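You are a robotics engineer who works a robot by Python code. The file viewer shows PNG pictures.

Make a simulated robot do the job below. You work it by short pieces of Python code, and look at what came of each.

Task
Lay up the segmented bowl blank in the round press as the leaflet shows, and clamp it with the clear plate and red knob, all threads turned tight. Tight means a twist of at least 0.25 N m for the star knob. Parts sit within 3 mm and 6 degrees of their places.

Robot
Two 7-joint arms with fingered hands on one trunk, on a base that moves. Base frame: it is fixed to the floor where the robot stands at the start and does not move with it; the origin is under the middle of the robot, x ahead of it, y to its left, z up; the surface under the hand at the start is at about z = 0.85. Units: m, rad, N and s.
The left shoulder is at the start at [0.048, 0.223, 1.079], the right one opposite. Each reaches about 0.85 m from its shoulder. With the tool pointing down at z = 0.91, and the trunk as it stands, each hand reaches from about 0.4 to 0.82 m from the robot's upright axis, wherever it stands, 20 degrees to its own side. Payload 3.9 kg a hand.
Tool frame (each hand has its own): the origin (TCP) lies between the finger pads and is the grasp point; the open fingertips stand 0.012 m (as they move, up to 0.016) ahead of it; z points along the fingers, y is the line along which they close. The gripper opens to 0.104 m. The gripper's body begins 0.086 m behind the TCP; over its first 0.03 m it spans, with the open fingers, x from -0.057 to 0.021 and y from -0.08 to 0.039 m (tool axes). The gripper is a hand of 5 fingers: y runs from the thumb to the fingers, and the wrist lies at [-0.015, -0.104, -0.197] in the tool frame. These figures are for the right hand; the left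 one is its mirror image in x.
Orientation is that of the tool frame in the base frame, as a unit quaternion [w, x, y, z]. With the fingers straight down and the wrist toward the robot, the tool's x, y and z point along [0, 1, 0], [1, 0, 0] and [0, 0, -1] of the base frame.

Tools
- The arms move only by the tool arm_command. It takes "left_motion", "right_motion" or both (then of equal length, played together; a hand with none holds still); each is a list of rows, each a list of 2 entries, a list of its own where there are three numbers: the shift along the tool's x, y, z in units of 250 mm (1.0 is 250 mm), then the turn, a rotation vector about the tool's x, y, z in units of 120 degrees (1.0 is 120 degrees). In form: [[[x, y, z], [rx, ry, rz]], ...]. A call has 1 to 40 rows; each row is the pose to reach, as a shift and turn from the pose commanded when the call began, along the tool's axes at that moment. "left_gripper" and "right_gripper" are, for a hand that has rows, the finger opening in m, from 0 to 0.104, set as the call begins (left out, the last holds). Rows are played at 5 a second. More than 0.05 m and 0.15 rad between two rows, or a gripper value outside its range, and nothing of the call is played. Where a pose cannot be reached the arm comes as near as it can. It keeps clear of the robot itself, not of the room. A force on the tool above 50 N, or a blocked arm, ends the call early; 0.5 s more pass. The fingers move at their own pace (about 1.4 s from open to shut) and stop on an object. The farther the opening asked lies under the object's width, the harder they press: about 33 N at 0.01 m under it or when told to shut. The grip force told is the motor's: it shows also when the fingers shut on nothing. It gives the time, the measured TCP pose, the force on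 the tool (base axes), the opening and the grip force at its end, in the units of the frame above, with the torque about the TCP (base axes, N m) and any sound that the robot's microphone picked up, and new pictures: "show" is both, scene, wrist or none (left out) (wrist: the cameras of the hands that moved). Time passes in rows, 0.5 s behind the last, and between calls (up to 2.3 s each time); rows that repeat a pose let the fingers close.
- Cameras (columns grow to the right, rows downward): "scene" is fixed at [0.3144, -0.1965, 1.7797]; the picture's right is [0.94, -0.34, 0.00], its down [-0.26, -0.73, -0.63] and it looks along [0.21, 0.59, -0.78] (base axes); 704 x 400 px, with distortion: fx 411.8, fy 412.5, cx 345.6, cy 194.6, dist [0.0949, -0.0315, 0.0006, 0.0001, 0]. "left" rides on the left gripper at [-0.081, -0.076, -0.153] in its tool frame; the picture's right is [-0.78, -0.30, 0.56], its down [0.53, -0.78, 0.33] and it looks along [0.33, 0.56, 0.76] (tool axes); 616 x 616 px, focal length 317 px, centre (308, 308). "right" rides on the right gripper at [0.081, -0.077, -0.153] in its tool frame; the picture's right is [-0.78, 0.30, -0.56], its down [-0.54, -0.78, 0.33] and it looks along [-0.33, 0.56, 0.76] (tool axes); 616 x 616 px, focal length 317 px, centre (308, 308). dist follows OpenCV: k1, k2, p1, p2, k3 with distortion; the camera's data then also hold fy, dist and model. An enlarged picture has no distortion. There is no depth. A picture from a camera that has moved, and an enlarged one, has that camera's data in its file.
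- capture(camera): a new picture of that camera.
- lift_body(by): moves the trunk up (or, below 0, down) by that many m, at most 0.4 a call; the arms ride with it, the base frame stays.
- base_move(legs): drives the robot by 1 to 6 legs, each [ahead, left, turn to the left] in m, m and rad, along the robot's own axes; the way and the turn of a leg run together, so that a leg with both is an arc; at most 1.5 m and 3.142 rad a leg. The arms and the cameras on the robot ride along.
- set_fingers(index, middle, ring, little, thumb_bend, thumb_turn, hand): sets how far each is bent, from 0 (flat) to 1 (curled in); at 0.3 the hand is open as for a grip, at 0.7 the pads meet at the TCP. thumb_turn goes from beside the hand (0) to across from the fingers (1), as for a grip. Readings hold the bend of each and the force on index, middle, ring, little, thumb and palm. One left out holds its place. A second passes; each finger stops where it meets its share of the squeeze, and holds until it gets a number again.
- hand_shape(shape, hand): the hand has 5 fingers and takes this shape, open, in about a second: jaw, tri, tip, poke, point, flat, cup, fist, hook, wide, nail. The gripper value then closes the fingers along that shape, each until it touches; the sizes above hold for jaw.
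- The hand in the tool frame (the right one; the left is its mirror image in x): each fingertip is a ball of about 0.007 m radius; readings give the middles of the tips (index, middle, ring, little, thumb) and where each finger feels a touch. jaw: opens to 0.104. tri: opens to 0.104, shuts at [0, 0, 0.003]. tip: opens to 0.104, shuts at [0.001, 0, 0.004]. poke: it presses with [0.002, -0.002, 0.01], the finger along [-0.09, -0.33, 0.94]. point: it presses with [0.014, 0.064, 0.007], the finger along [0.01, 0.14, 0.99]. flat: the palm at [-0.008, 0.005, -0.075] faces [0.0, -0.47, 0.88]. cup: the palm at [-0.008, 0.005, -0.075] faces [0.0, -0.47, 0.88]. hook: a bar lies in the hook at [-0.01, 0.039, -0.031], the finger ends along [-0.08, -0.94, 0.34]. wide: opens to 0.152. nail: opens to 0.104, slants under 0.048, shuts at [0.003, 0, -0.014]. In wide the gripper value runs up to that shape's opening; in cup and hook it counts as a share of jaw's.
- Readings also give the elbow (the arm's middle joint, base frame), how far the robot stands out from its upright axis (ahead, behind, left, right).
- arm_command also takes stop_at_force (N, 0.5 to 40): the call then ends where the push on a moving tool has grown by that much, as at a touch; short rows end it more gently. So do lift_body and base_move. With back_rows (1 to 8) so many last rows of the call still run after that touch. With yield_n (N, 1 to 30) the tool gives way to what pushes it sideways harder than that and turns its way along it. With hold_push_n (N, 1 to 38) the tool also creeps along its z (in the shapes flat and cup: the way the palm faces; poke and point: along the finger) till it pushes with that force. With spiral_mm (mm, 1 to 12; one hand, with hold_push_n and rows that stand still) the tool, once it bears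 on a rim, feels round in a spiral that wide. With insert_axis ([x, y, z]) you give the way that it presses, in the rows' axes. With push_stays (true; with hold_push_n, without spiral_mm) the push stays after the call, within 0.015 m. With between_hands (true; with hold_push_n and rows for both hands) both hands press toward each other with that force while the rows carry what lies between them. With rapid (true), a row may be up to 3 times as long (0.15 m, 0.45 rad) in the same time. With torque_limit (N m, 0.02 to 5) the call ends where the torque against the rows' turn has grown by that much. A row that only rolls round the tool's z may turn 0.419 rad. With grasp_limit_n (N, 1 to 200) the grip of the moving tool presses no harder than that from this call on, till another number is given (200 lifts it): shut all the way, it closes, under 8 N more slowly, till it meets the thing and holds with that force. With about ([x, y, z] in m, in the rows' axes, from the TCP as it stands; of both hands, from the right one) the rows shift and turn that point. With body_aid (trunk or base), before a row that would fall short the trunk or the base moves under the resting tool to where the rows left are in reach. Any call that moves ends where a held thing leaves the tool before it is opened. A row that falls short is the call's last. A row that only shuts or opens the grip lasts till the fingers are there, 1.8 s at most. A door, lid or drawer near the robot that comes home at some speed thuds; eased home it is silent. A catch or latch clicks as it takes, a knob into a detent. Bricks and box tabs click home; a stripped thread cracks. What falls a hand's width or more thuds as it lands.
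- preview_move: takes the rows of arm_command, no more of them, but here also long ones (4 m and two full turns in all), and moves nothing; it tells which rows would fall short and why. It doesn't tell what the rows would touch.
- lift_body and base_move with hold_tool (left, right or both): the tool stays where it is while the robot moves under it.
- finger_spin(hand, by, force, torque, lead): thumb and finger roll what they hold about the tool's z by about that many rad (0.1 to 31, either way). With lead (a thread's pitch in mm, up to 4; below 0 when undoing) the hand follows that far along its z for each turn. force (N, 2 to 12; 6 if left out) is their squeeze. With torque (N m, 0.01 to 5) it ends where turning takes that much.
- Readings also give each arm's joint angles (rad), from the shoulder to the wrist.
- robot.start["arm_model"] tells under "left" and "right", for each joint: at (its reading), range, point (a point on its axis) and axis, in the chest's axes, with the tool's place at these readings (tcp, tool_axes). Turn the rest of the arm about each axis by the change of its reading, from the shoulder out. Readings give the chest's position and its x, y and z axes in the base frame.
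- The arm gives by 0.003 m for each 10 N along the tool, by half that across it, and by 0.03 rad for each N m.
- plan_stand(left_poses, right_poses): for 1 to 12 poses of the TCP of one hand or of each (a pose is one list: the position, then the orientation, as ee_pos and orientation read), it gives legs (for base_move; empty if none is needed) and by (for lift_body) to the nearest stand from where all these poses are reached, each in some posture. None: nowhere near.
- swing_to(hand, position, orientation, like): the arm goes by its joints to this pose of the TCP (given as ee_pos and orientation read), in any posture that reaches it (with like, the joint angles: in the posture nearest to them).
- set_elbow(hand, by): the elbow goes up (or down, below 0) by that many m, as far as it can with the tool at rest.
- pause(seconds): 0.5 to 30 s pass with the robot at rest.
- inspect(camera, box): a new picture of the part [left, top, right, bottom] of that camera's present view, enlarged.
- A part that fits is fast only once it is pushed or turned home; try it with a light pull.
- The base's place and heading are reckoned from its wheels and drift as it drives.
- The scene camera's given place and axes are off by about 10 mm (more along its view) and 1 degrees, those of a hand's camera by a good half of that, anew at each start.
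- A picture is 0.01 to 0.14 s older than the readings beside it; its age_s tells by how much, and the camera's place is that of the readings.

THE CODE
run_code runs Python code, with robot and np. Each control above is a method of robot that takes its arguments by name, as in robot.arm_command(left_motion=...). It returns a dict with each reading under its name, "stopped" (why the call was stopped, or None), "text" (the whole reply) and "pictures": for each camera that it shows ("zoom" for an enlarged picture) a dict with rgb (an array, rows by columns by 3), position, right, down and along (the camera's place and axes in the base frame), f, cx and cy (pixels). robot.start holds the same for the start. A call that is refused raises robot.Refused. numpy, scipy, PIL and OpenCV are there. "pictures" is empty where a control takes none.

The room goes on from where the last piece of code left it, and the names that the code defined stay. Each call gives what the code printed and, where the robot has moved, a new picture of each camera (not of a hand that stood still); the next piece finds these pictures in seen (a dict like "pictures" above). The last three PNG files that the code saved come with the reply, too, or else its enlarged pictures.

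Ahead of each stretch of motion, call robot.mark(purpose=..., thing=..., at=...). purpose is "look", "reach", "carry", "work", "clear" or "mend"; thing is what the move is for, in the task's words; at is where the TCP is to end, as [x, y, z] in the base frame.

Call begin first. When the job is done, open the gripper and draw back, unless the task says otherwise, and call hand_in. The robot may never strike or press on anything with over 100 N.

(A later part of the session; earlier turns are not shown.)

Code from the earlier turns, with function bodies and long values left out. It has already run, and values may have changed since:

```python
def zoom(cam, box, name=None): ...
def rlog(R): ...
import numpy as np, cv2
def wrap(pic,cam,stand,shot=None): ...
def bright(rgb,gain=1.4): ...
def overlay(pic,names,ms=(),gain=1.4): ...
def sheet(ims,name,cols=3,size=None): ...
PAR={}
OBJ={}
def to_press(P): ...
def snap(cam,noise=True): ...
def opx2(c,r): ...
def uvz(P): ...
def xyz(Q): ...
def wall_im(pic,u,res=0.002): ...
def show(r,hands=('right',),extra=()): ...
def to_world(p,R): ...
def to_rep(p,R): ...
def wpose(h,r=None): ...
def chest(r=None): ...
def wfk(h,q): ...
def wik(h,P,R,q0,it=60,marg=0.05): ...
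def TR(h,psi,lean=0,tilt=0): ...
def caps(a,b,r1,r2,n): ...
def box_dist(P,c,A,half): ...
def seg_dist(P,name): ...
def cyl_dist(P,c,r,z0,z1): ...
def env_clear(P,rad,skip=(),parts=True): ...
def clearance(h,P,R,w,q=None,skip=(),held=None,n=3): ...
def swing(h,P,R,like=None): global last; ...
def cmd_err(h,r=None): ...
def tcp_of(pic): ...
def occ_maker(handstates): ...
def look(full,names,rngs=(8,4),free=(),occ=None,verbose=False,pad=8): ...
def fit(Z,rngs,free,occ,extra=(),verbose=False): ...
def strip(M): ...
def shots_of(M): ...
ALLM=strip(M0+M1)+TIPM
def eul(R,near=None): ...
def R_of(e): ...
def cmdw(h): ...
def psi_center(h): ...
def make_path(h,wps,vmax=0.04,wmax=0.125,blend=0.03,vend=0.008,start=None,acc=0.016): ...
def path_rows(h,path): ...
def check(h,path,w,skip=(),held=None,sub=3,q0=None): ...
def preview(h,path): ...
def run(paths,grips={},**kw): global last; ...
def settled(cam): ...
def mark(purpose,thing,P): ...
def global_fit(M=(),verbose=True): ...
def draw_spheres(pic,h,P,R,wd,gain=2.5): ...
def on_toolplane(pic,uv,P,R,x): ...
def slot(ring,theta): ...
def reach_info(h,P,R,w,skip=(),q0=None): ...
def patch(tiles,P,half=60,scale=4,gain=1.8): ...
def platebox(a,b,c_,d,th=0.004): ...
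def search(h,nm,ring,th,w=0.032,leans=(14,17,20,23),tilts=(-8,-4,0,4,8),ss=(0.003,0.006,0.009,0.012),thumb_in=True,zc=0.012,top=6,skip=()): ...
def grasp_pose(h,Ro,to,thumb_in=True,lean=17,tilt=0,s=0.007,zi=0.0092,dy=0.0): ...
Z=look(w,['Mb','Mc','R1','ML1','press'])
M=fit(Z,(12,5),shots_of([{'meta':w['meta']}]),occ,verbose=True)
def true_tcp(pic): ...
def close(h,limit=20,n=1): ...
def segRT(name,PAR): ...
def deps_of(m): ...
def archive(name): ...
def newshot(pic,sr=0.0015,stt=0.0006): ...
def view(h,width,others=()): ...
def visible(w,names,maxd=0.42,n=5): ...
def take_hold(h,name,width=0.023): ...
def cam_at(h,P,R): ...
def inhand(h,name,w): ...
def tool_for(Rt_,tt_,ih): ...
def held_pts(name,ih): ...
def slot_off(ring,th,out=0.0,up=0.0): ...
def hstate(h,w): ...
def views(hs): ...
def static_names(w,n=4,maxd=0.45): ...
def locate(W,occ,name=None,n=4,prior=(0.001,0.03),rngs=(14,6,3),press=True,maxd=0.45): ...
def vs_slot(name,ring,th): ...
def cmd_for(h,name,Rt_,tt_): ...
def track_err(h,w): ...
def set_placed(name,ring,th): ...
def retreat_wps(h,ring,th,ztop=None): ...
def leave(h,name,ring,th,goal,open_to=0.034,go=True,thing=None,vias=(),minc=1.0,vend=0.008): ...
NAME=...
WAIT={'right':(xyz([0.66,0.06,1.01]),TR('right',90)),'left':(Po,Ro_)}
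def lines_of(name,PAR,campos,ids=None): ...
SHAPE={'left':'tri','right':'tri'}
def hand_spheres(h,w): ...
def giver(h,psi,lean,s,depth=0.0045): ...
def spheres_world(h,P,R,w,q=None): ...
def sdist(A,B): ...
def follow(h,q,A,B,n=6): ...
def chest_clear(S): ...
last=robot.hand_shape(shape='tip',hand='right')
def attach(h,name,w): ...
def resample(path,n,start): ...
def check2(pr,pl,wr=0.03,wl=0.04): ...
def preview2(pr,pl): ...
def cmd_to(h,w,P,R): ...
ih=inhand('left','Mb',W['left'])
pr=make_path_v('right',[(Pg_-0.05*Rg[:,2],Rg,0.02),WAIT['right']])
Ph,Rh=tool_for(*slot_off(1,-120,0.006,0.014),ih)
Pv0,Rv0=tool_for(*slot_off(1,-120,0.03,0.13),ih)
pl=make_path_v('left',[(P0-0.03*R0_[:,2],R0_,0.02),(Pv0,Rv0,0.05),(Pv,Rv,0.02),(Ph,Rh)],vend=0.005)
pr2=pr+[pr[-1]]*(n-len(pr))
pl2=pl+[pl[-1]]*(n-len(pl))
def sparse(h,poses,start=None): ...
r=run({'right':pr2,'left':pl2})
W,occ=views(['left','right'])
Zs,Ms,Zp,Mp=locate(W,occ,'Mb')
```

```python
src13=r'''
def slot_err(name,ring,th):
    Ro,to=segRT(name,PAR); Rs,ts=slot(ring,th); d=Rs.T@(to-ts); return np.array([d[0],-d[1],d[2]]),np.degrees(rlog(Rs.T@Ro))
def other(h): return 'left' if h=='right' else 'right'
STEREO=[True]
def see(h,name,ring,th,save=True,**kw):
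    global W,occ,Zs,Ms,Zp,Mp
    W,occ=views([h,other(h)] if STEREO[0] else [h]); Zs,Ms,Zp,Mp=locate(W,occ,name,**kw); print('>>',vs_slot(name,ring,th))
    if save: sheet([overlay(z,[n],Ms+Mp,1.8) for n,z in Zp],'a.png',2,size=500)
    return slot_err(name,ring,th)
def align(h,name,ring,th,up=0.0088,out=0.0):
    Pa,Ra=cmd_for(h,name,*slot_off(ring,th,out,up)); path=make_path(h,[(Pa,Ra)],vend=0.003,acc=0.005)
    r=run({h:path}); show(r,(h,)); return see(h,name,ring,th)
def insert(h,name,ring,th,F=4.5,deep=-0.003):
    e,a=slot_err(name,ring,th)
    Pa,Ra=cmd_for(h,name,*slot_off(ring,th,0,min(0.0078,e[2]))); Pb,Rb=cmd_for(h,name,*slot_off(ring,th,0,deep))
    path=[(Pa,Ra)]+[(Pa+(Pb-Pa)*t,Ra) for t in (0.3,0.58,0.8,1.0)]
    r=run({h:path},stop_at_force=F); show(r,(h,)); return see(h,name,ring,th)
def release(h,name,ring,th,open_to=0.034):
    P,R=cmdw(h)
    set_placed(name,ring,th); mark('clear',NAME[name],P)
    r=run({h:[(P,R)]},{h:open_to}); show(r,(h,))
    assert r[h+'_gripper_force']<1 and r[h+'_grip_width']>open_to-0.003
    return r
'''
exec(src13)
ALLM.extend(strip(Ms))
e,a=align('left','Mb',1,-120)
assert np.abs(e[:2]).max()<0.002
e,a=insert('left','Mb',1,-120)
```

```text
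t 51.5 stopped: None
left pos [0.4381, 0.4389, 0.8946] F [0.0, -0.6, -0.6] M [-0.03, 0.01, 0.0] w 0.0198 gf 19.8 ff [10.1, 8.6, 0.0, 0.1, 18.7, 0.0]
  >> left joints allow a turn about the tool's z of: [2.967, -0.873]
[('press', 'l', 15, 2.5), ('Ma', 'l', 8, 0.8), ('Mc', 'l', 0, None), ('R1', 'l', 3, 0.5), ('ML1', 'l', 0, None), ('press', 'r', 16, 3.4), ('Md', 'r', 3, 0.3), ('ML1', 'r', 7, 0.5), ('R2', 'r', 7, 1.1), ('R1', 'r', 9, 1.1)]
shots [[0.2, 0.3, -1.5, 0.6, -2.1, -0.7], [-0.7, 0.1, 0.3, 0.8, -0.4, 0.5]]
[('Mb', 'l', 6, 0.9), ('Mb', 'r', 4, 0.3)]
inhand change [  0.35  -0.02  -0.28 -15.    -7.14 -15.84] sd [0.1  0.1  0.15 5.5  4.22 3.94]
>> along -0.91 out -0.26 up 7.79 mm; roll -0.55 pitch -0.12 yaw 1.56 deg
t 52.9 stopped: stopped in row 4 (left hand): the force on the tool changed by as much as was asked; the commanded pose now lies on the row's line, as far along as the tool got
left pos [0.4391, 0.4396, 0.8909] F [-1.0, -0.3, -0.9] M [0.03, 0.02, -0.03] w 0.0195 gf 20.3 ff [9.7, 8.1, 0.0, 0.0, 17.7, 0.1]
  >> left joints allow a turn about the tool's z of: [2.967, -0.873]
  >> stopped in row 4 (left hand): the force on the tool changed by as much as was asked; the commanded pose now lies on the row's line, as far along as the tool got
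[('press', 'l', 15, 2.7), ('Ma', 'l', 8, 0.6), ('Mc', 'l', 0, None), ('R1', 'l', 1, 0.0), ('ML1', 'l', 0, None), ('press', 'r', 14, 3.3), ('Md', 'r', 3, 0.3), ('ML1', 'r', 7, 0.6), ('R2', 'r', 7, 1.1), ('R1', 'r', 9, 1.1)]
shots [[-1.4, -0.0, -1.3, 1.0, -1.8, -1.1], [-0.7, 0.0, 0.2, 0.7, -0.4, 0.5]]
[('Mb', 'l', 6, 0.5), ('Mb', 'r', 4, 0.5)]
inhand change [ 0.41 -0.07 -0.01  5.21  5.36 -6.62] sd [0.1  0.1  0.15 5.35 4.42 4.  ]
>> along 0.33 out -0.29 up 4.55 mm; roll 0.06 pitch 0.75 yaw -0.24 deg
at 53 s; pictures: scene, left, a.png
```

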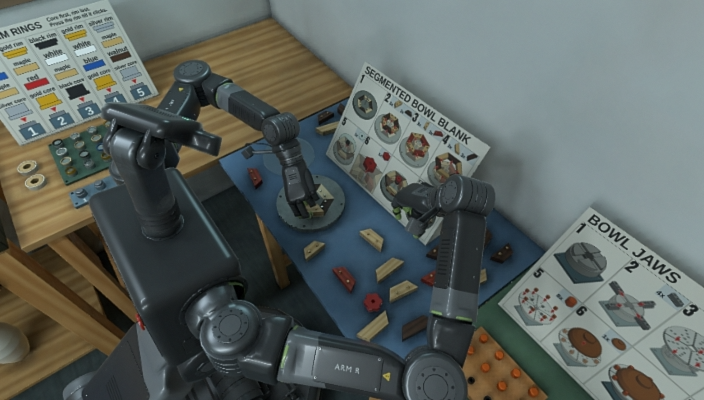

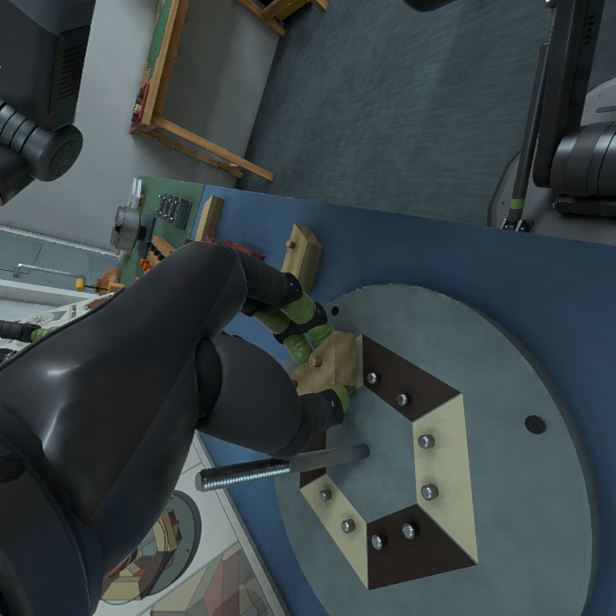

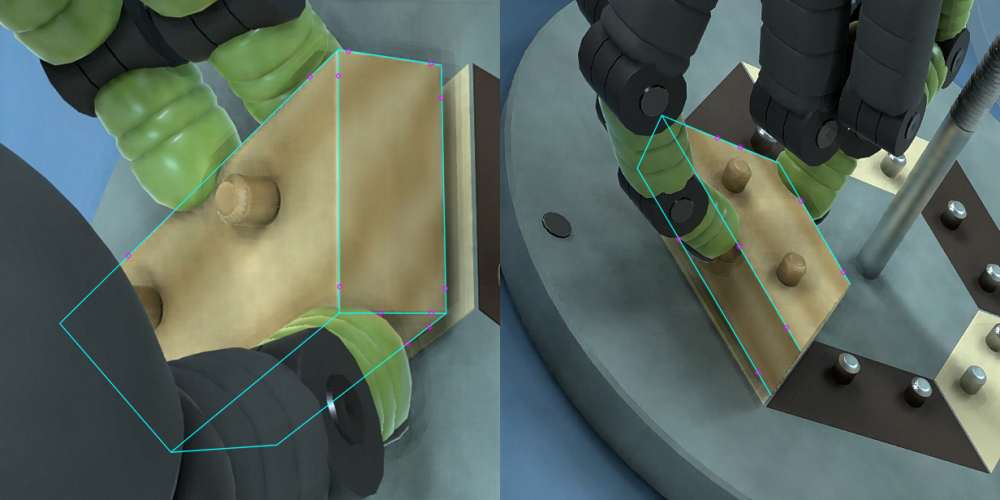

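```python
def push_on(h,name,ring,th,F=6,deep=-0.0025):
    e,a=slot_err(name,ring,th); P,R=cmdw(h); d=e[2]-deep; n=max(2,int(d/0.0018))
    r=run({h:[(P-[0,0,d*t],R) for t in np.arange(1,n+1)/n]},stop_at_force=F); show(r,(h,)); return see(h,name,ring,th)
e,a=push_on('left','Mb',1,-120)
```

```text
t 53.7 stopped: None
left pos [0.4389, 0.4395, 0.8858] F [-2.1, -0.7, 2.9] M [-0.03, -0.01, -0.02] w 0.0195 gf 20.1 ff [10.0, 8.8, 0.0, 0.0, 17.9, 0.1]
  >> left joints allow a turn about the tool's z of: [2.967, -0.873]
[('press', 'l', 12, 2.4), ('Ma', 'l', 9, 1.3), ('Mc', 'l', 0, None), ('R1', 'l', 0, None), ('ML1', 'l', 0, None), ('press', 'r', 12, 1.0), ('Md', 'r', 3, 0.3), ('ML1', 'r', 7, 0.5), ('R2', 'r', 7, 1.1), ('R1', 'r', 9, 1.2)]
shots [[-0.9, -0.9, -1.2, 1.0, -1.5, -0.6], [-0.7, -0.3, 0.1, 0.7, -0.4, 0.5]]
[('Mb', 'l', 6, 0.3), ('Mb', 'r', 4, 1.6)]
inhand change [-0.42 -0.02 -0.18  1.45 -8.47  8.53] sd [0.11 0.1  0.15 5.41 4.48 4.01]
>> along 0.34 out -0.31 up 0.07 mm; roll -0.09 pitch 0.03 yaw -0.57 deg
at 54 s; pictures: scene, left, a.png
```

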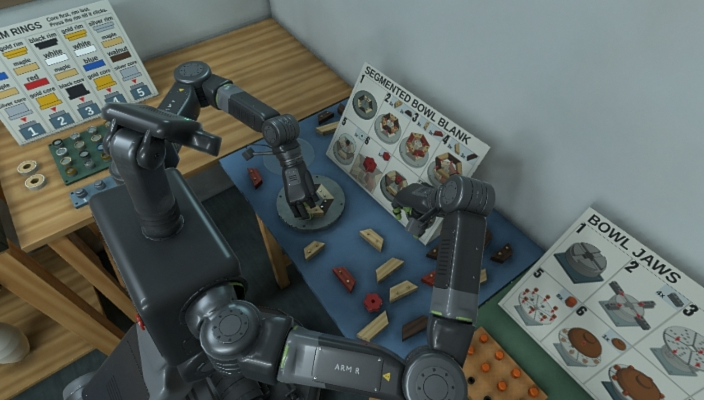

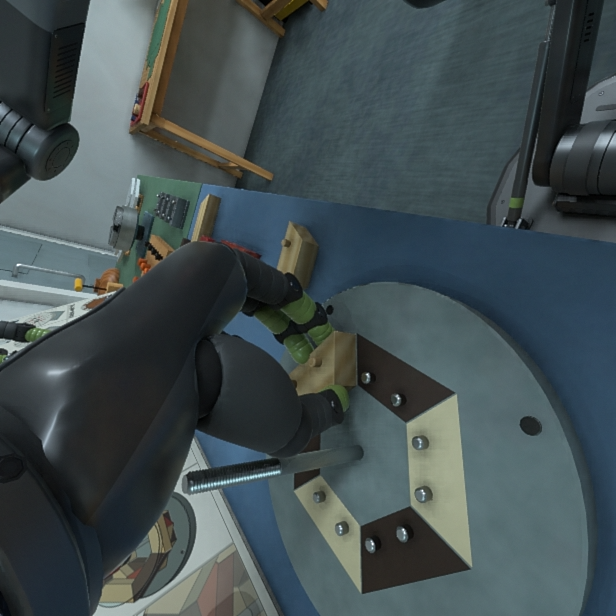

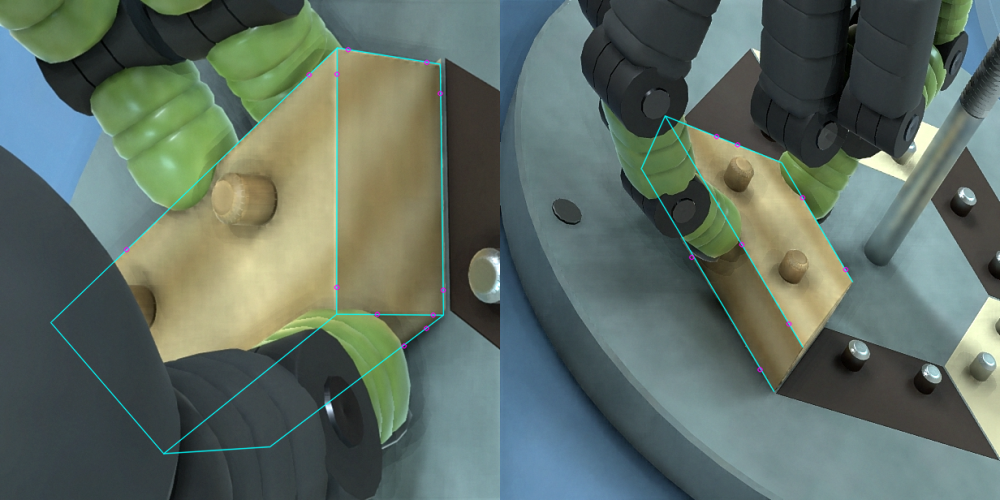

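```python
def gaps(h,name):
    global W,occ
    W,occ=views([h]); w=W[h]; k='shot_%d'%w['meta']['shot']
    Z=look(w,['press',name]); M=fit(Z,(10,4),[k],occ); M=fit(Z,(4,),[k,'o_'+name],occ)
    Pt,Rt=true_tcp(w); Ro,to=segRT(name,PAR); T=(np.array(last[h+'_fingertips'])[[0,1,4]]@Rt.T+Pt-to)@Ro
    g=np.abs(T[:,1])-0.013-0.007; print('gaps mm',(g*1000).round(1),'tips',T.round(4).tolist(),'clear',clearance(h,Pt,Rt,last[h+'_grip_width'],skip=(name,)))
    sheet([overlay(z,[n],M,1.8) for n,z in Z],'a.png',2,size=500)
    return T
r=release('left','Mb',1,-120,0.036); T=gaps('left','Mb'); print(vs_slot('Mb',1,-120))
```

```text
t 55.2 stopped: None
left pos [0.4382, 0.4402, 0.8853] F [0.3, -0.4, 0.4] M [-0.04, 0.03, -0.01] w 0.0361 gf 0.0 ff [0.1, 0.0, 0.0, 0.0, 0.1, 0.0]
  >> left joints allow a turn about the tool's z of: [2.967, -0.873]
gaps mm [5.3 5.4 5.1] tips [[-0.0173, -0.0253, 0.0081], [-0.0007, -0.0254, 0.0136], [-0.0091, 0.0251, 0.0113]] clear [(1.5, 'press'), (3.7, 'post'), (19.3, 'table')]
along 0.35 out -0.39 up 0.00 mm; roll 0.00 pitch 0.00 yaw -0.42 deg
at 55 s; pictures: scene, left, a.png
```

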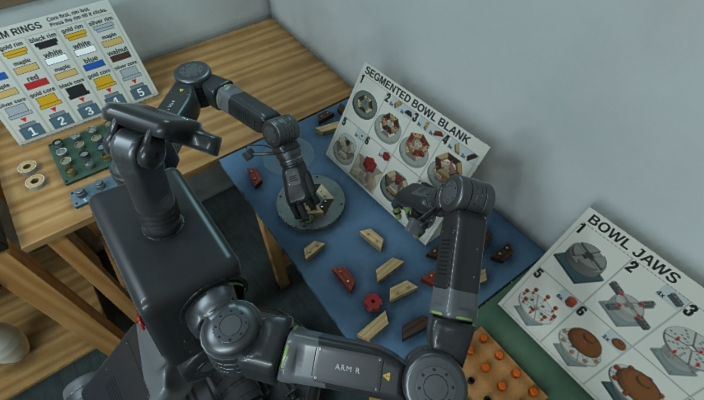

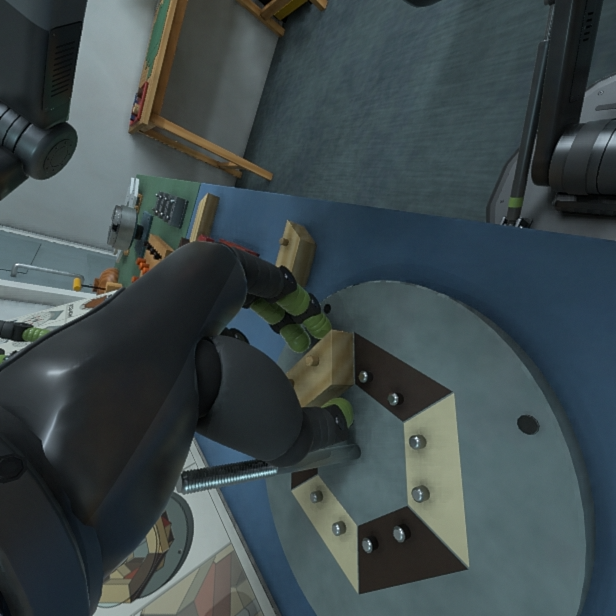

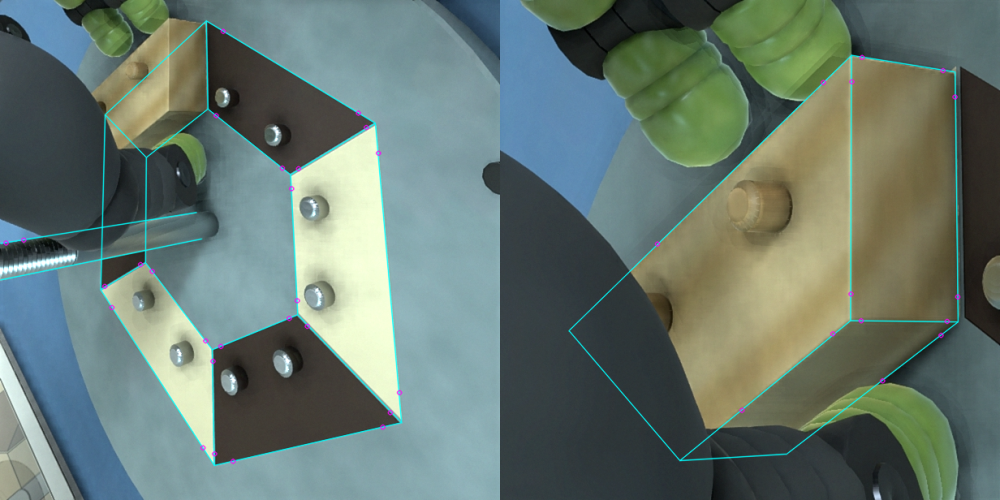

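```python
def search(h,nm,ring,th,w=0.034,leans=(14,17,20),tilts=(-4,0,4),ss=(0.005,0.007,0.009),thumb_in=True,top=4,skip=()):
    res=[]
    for lean in leans:
        for tilt in tilts:
            for s in ss:
                P,R=grasp_pose(h,*segRT(nm,PAR),thumb_in,lean,tilt,s); a=clearance(h,P,R,w,None,(nm,'table')+tuple(skip),n=2)
                P2,R2=grasp_pose(h,*slot(ring,th),thumb_in,lean,tilt,s); b=clearance(h,P2,R2,0.034,None,(nm,'press'),n=2)
                res.append((min(a[0][0],b[0][0]),lean,tilt,s,a,b))
    res.sort(key=lambda x:-x[0])
    for r_ in res[:top]: print(nm,r_)
search('left','W3',1,-60)
def leave(h,name,ring,th,goal,w=None,go=True,vias=(),minc=1.0,vend=0.008,purpose=None,thing=None,at=None):
    P,R=cmdw(h); o=-slot(ring,th)[0][:,1]; w0=last[h+'_grip_width']
    a=P+[0,0,0.028]+0.0005*o; b=P+0.022*o; b[2]=max(PAR['press'][3]+0.094+0.03,a[2]+0.02)
    path=make_path(h,[(a,R,0.008),(b,R,0.025)]+list(vias)+list(goal),vend=vend,acc=0.013)
    ck=check(h,path,max(w0,w or 0),skip=('press',)); pv=preview(h,path); print(len(path),ck,pv)
    if go:
        assert ck[0][0][0]>minc and pv.startswith('every')
        mark(purpose or 'clear',thing or NAME[name],goal[-1][0] if at is None else at); r=run({h:path},{} if w is None else {h:w}); show(r,(h,),extra=('joint angles',))
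    return path
GP=dict(lean=17,tilt=0,s=0.008)
Pg,Rg=grasp_pose('left',*segRT('W3',PAR),**GP)
path=leave('left','Mb',1,-120,[(Pg+[0,0,0.12],Rg,0.04),(Pg+[0,0,0.032],Rg)],purpose='reach',thing=NAME['W3'],at=Pg,minc=2)
```

```text
W3 (4.2, 17, 0, 0.009, [(4.2, 'ML3'), (46.7, 'WL3')], [(4.2, 'post'), (5.2, 'Mb')])
W3 (3.9, 20, 0, 0.009, [(3.9, 'ML3'), (46.9, 'WL3')], [(4.9, 'Mb'), (5.2, 'post')])
W3 (3.8, 20, -4, 0.009, [(5.0, 'ML3'), (47.4, 'WL3')], [(3.8, 'post'), (5.4, 'Mb')])
W3 (3.7, 17, 4, 0.007, [(3.7, 'ML3'), (44.3, 'WL3')], [(3.9, 'post'), (6.8, 'Mb')])
18 ([(3.9, 'Mb', 0), (5.1, 'post', 0), (17.3, 'W3', 17), (23.1, 'ML3', 17), (23.7, 'table', 0)], 'ikfail 0', array([ 1.65,  0.96, -1.44,  1.12,  2.1 , -1.26, -1.53])) every row is in reach
t 59.2 stopped: None
left pos [0.5997, 0.7986, 0.9004] F [-1.0, 0.9, 0.2] M [0.01, -0.01, -0.02] w 0.0364 gf 0.0 ff [0.0, 0.0, 0.0, 0.1, 0.0, 0.0]
   joint angles [1.651, 0.963, -1.419, 1.124, 2.093, -1.276, -1.515]
  >> left joints allow a turn about the tool's z of: [1.571, -4.014]
at 59 s; pictures: scene, left
```

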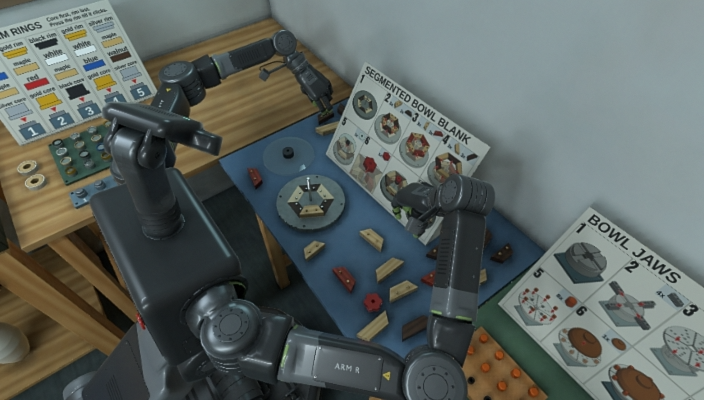

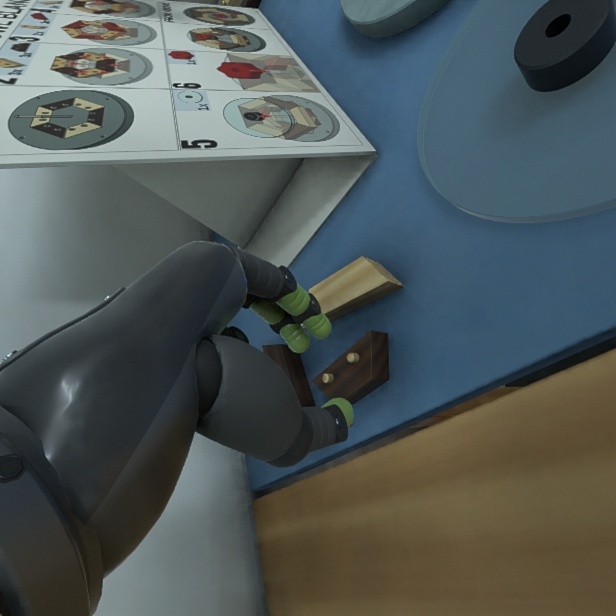

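```python
src14=r'''
def fix_view(h,name,rngs=(22,10,4)):
    global W,occ,Z,M
    W,occ=views([h]); w=W[h]; k=newshot(w,0.002,0.001)
    names=[name]+[n for n in static_names(w,4,0.35) if n!=name]
    if 'press' in visible(w,['press'],0.4): names.append('press')
    Z=look(w,names); M=fit(Z,rngs,[k],occ,verbose=True); print('shot',(PAR[k]*1000).round(1)); return w,k
def tips_in(h,name,w):
    Pt,Rt=true_tcp(w); Ro,to=segRT(name,PAR); return (np.array(last[h+'_fingertips'])[[0,1,4]]@Rt.T+Pt-to)@Ro
def descend(h,name,GP,wd=None,minc=0.5,learn=True,slow=False):
    w,k=fix_view(h,name)
    if learn: ALLM.extend(strip(M))
    Pg,Rg=grasp_pose(h,*segRT(name,PAR),**GP); Pc,Rc=cmd_to(h,w,Pg,Rg); P0,R0_=cmdw(h); up=P0[2]-Pc[2]
    path=make_path(h,[(Pc+[0,0,min(0.024,0.8*up)],Rc,0.004),(Pc,Rc)],vend=0.004,acc=0.005 if slow else 0.008,vmax=0.008 if slow else 0.04,wmax=0.025 if slow else 0.125)
    wd_=wd or last[h+'_grip_width']; cl=clearance(h,Pg,Rg,wd_,skip=('table',)); print('corr',((Pc-Pg)*1000).round(1),cl); assert cl[0][0]>minc
    mark('reach',NAME[name],Pg); r=run({h:path},{h:wd} if wd else {}); show(r,(h,))
    w,k=fix_view(h,name,(12,5)); T=tips_in(h,name,w); print('tips',T.round(4).tolist(),clearance(h,*true_tcp(w),last[h+'_grip_width']))
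    sheet([overlay(z,[n],M,2) for n,z in Z[:2]],'a.png',2,size=500)
    return T
def grip(h,name,limit=20):
    global ih
    r=close(h,limit); show(r,(h,))
    ff=r[h+'_finger forces']; assert min(ff[0],ff[1],ff[4])>2 and r[h+'_grip_width']>0.017
    w,Mo=take_hold(h,name); PAR['o_'+name]=0.5*(OBJ[name]['free0']+OBJ[name]['tab0']); ih=inhand(h,name,w)
    print('tips',((np.array(r[h+'_fingertips'])[[0,1,4]]-ih[1])@ih[0]).round(4).tolist())
'''
exec(src14)
T=descend('left','W3',GP)
assert T[:,2].min()>0.0065 and T[:,2].max()<0.0165
grip('left','W3')
```

```text
[('W3', 'l', 8, 1.2), ('ML3', 'l', 7, 0.6), ('WL3', 'l', 5, 1.8), ('Mf', 'l', 0, None)]
shot [ 0.1 -0.9 -0.3  1.   0.7 -0.5]
corr [ 0.3 -2.5 -0.5] [(3.7, 'ML3'), (5.1, 'W3'), (45.7, 'WL3')]
t 60.3 stopped: None
left pos [0.601, 0.7956, 0.8657] F [0.4, 0.2, -0.6] M [-0.03, 0.04, 0.0] w 0.0364 gf 0.0 ff [0.0, 0.1, 0.1, 0.0, 0.1, 0.1]
  >> left joints allow a turn about the tool's z of: [1.745, -0.873]
[('W3', 'l', 7, 1.3), ('ML3', 'l', 7, 0.8), ('WL3', 'l', 2, 0.5), ('Mf', 'l', 0, None)]
shot [ 0.3  0.1 -0.7  1.2 -0.  -0.1]
tips [[-0.0142, -0.0257, 0.0084], [0.0024, -0.0256, 0.0138], [-0.0064, 0.0248, 0.0119]] [(1.8, 'table'), (3.0, 'ML3'), (4.3, 'W3')]
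t 61.4 stopped: None
left pos [0.6009, 0.7958, 0.8658] F [-0.7, 0.6, -0.1] M [-0.02, 0.01, 0.01] w 0.0211 gf 19.8 ff [7.4, 5.8, 0.0, 0.1, 13.3, 0.0]
  >> left joints allow a turn about the tool's z of: [1.745, -0.873]
[('ML3', 'l', 7, 0.9), ('WL3', 'l', 1, 0.8), ('Mf', 'l', 0, None)]
[('W3', 'l', 6, 2.3)]
moved by grip (along,across,deg) [0.39 0.77] -1.51
free fit - table fit [0.17 0.3  0.03] [ 1.21 -0.2   0.53] sd [ 0.27  0.19  0.71 10.35 11.41  4.64] res 0.8
tips [[-0.0154, -0.0173, 0.0087], [0.0014, -0.0178, 0.0135], [-0.0083, 0.0183, 0.0118]]
at 61 s; pictures: scene, left, a.png
```

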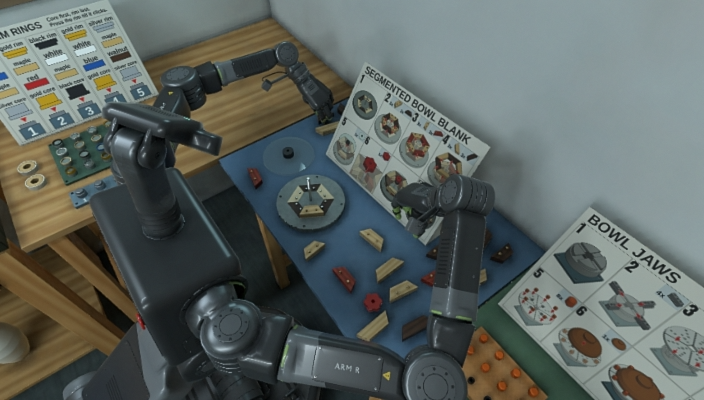

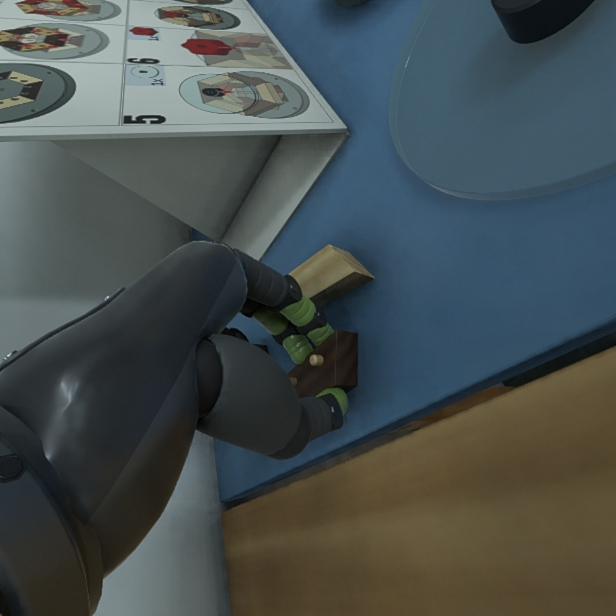

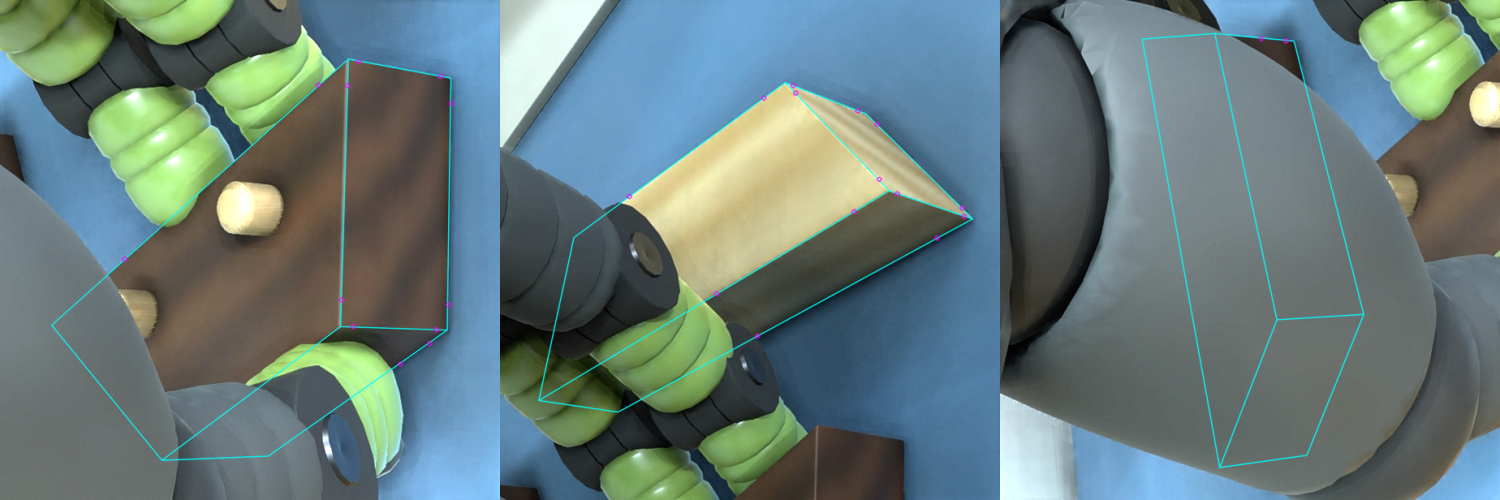

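```python
def carry(h,name,ring,th,out=0.007,up=0.014,go=True,vias=None,minc=2.0,lift=None,high=True):
    P0,R0_=cmdw(h); zt=PAR['press'][3]+0.094+0.022; z0=slot(ring,th)[1][2]
    Ph,Rh=tool_for(*slot_off(ring,th,out,up),ih); Pv,Rv=tool_for(*slot_off(ring,th,out+0.010,up+0.025),ih)
    wps=[(P0+([0,0,0.05] if lift is None else lift),R0_,0.025)]+list(vias or [])
    if high:
        Pv0,Rv0=tool_for(*slot_off(ring,th,0.032,zt-z0+0.01),ih); wps.append((Pv0,Rv0,0.03))
    path=make_path(h,wps+[(Pv,Rv,0.015),(Ph,Rh)],vend=0.005,acc=0.014)
    ck=check(h,path,0.024,held=held_pts(name,ih),skip=('table','held-table')); pv=preview(h,path)
    oh=other(h); still=[cmdw(oh)]*len(path); c2=check2(*((path,still) if h=='right' else (still,path)))
    print(len(path),ck,pv,c2[:4])
    if not go: return path
    assert ck[0][0][0]>minc and pv.startswith('every') and c2[1]>0.02
    mark('carry',NAME[name],Ph-[0,0,up]); r=run({h:path}); show(r,(h,),extra=('joint angles',))
    assert r['stopped'] is None and r[h+'_gripper_force']>10 and r[h+'_grip_width']>0.017
    return see(h,name,ring,th,prior=(0.0015,0.04),rngs=(22,10,4))
e,a=carry('left','W3',1,-60)
```

```text
17 ([(2.0, 'held-leaflet', 5), (3.8, 'held-Mb', 16), (6.4, 'Mb', 16), (7.5, 'ML3', 0), (9.9, 'post', 16)], 'ikfail 0', array([ 1.86,  0.66, -1.68,  2.32,  1.01, -1.13,  0.71])) every row is in reach ('arms', np.float64(0.119), 'chest', np.float64(0.095))
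Traceback (most recent call last):
  File "code69", line 16, in <module>
    e,a=carry('left','W3',1,-60)
        ~~~~~^^^^^^^^^^^^^^^^^^^
  File "code69", line 12, in carry
    assert ck[0][0][0]>minc and pv.startswith('every') and c2[1]>0.02
           ^^^^^^^^^^^^^^^^^^^^^^^^^^^^^^^^^^^^^^^^^^^^^^^^^^^^^^^^^^
AssertionError
at 61 s; pictures: scene
```

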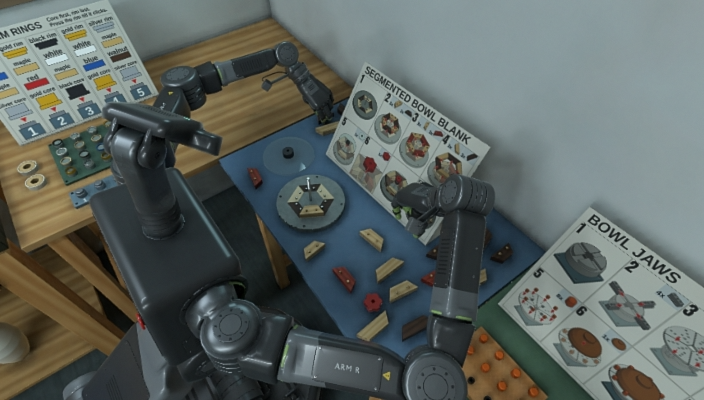

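```python
VL=[(xyz([0.68,0.52,0.99]),TR('left',-78,17),0.06)]
e,a=carry('left','W3',1,-60,vias=VL,minc=3)
```

```text
17 ([(3.8, 'held-Mb', 16), (6.4, 'Mb', 16), (7.7, 'ML3', 0), (9.9, 'post', 16), (14.0, 'held-press', 16)], 'ikfail 0', array([ 1.85,  0.66, -1.67,  2.32,  1.  , -1.13,  0.7 ])) every row is in reach ('arms', np.float64(0.117), 'chest', np.float64(0.095))
t 66.0 stopped: None
left pos [0.4942, 0.4383, 0.8992] F [-0.6, -0.9, -0.9] M [0.02, 0.02, -0.02] w 0.0185 gf 20.6 ff [11.7, 8.3, 0.0, 0.0, 20.0, 0.1]
   joint angles [1.829, 0.658, -1.662, 2.314, 1.004, -1.134, 0.686]
  >> left joints allow a turn about the tool's z of: [3.665, -2.094]
[('press', 'l', 15, 2.5), ('Ma', 'l', 6, 1.6), ('R1', 'l', 8, 1.0), ('Mc', 'l', 9, 0.8), ('ML1', 'l', 9, 1.0), ('press', 'r', 7, 0.9), ('Md', 'r', 3, 0.5), ('ML1', 'r', 7, 0.5), ('R2', 'r', 7, 1.0), ('R1', 'r', 9, 1.0)]
shots [[-0.3, 0.6, -1.8, 1.4, -0.7, 0.3], [-0.8, -0.5, -2.2, 0.5, -0.9, -0.9]]
[('W3', 'l', 6, 0.7), ('W3', 'r', 2, 0.8)]
inhand change [  0.07  -0.24  -0.98 -35.79 -18.57 -14.08] sd [0.13 0.13 0.17 7.42 6.54 4.74]
>> along 2.66 out 6.13 up 14.31 mm; roll 0.16 pitch -0.67 yaw 2.11 deg
at 66 s; pictures: scene, left, a.png
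```

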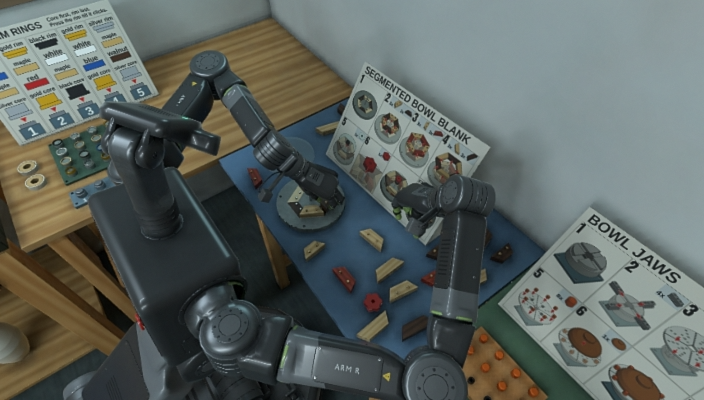

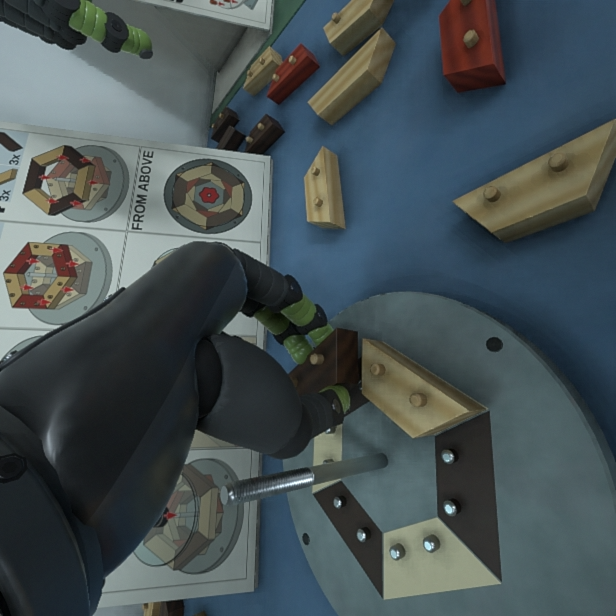

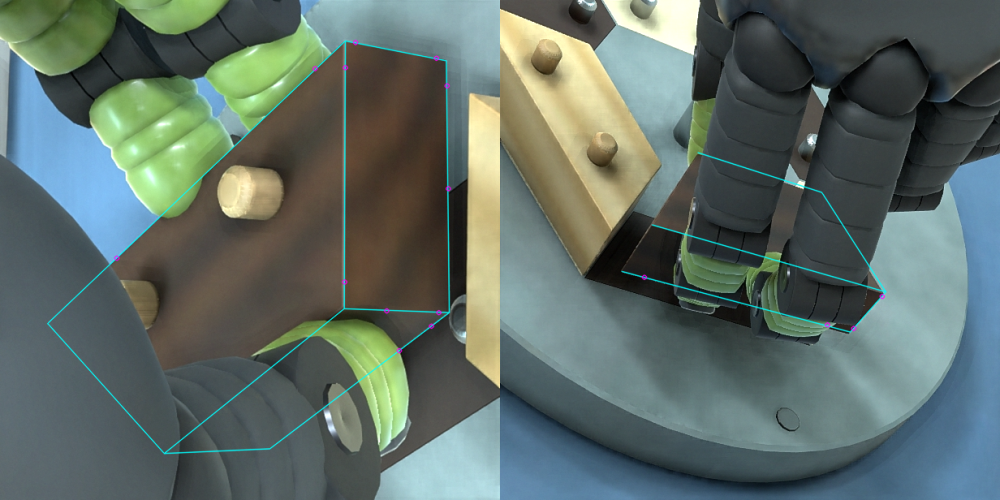

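```python
def seat(h,name,ring,th,out=0.0008):
    e,a=align(h,name,ring,th,out=out)
    assert np.abs(e[:2]).max()<0.0025 and abs(a[2])<3 and e[2]>0.0055
    e,a=insert(h,name,ring,th,F=7)
    if 0.0006<e[2]<0.005: e,a=push_on(h,name,ring,th,F=7)
    return e,a
e,a=seat('left','W3',1,-60)
```

```text
t 66.9 stopped: None
left pos [0.4873, 0.4408, 0.8939] F [0.0, -0.3, -0.3] M [0.0, 0.01, 0.02] w 0.0179 gf 20.0 ff [10.8, 8.4, 0.1, 0.1, 19.4, 0.0]
  >> left joints allow a turn about the tool's z of: [3.665, -2.094]
[('press', 'l', 13, 1.9), ('Mb', 'l', 8, 1.8), ('Ma', 'l', 6, 1.0), ('R1', 'l', 8, 0.9), ('Mc', 'l', 9, 0.8), ('press', 'r', 8, 0.9), ('Md', 'r', 3, 0.5), ('ML1', 'r', 7, 0.4), ('R2', 'r', 7, 1.1), ('R1', 'r', 9, 1.1)]
shots [[-0.6, 1.4, -0.1, -0.1, 0.1, 0.3], [-0.7, -0.5, -2.4, 0.5, -0.9, -0.9]]
[('W3', 'l', 5, 0.9), ('W3', 'r', 4, 2.7)]
inhand change [ 0.19 -0.15  0.49 37.06 25.14 10.91] sd [0.14 0.13 0.15 6.43 6.78 5.7 ]
>> along 0.29 out 1.01 up 8.75 mm; roll 0.04 pitch 1.31 yaw -1.93 deg
t 68.2 stopped: None
left pos [0.4863, 0.4415, 0.8841] F [1.8, 0.5, 3.8] M [-0.01, -0.02, 0.0] w 0.0179 gf 20.4 ff [11.4, 8.9, 0.0, 0.1, 20.0, 0.0]
  >> left joints allow a turn about the tool's z of: [3.84, -1.92]
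[('press', 'l', 12, 2.0), ('Mb', 'l', 4, 2.6), ('Ma', 'l', 8, 1.2), ('Mc', 'l', 9, 1.1), ('ML1', 'l', 9, 0.9), ('press', 'r', 6, 0.9), ('Md', 'r', 3, 0.5), ('ML1', 'r', 7, 0.4), ('R2', 'r', 7, 1.2), ('R1', 'r', 9, 1.1)]
shots [[0.2, 0.7, -1.5, 0.6, -1.0, -0.7], [-0.9, -0.2, -2.4, 0.6, -0.9, -0.8]]
[('W3', 'l', 1, 0.0), ('W3', 'r', 3, 0.3)]
inhand change [-0.59  0.22  0.05 -4.02  0.89  6.4 ] sd [ 0.16  0.26  0.22 14.58 11.11 12.36]
>> along -0.49 out 0.11 up 0.01 mm; roll 0.47 pitch -0.26 yaw -0.14 deg
at 68 s; pictures: scene, left, a.png
```

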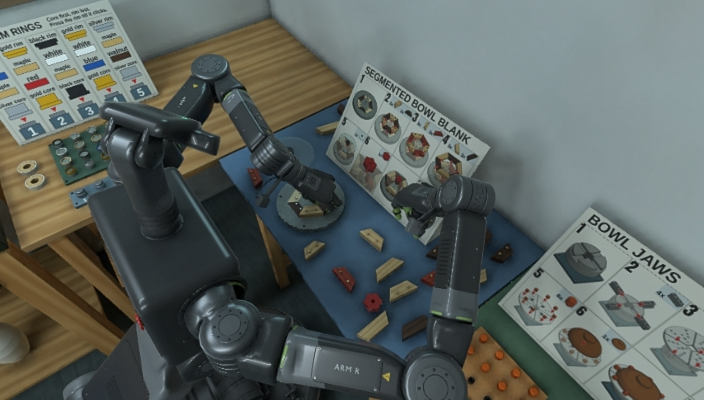

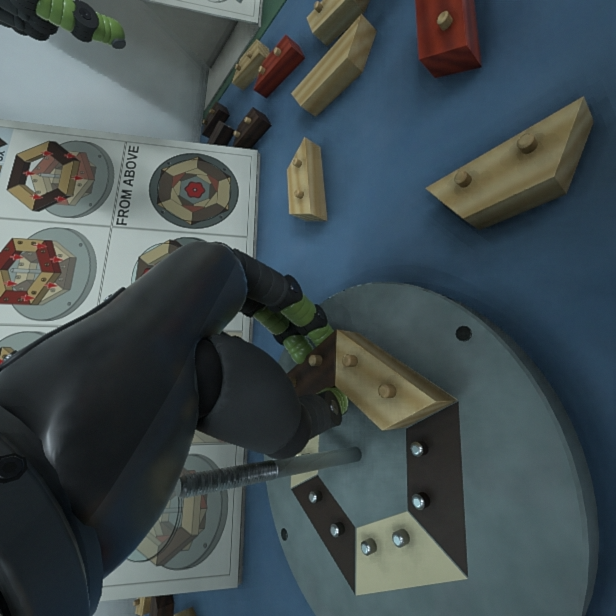

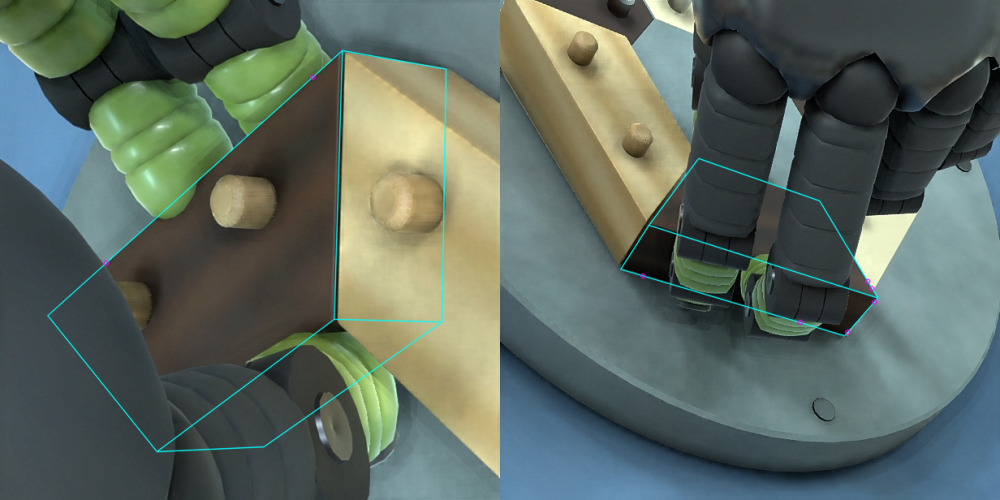

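```python
wr=W['right']
r=release('left','W3',1,-60,0.036); T=gaps('left','W3'); print(vs_slot('W3',1,-60))
za=wrap(zoom('right',[440,0,600,160]),'right',1,wr['meta']['shot']); zb=wrap(zoom('scene',[230,0,347,66]),'scene',1)
sheet([bright(za['rgb'],1.5),bright(zb['rgb'],2)],'b.png',2)
```

```text
t 70.1 stopped: None
left pos [0.4863, 0.4415, 0.8841] F [0.6, 0.2, 0.1] M [-0.01, -0.01, -0.01] w 0.0345 gf 0.0 ff [0.1, 0.0, 0.0, 0.0, 0.0, 0.0]
  >> left joints allow a turn about the tool's z of: [3.84, -1.92]
gaps mm [7.3 6.6 4.9] tips [[0.0611, -0.0273, 0.0073], [0.077, -0.0266, 0.0132], [0.0677, 0.0249, 0.0111]] clear [(1.2, 'press'), (4.5, 'post'), (4.9, 'Mb')]
along -76.42 out -0.58 up 0.00 mm; roll 0.00 pitch 0.00 yaw -0.58 deg
at 70 s; pictures: scene, left, a.png, b.png
```

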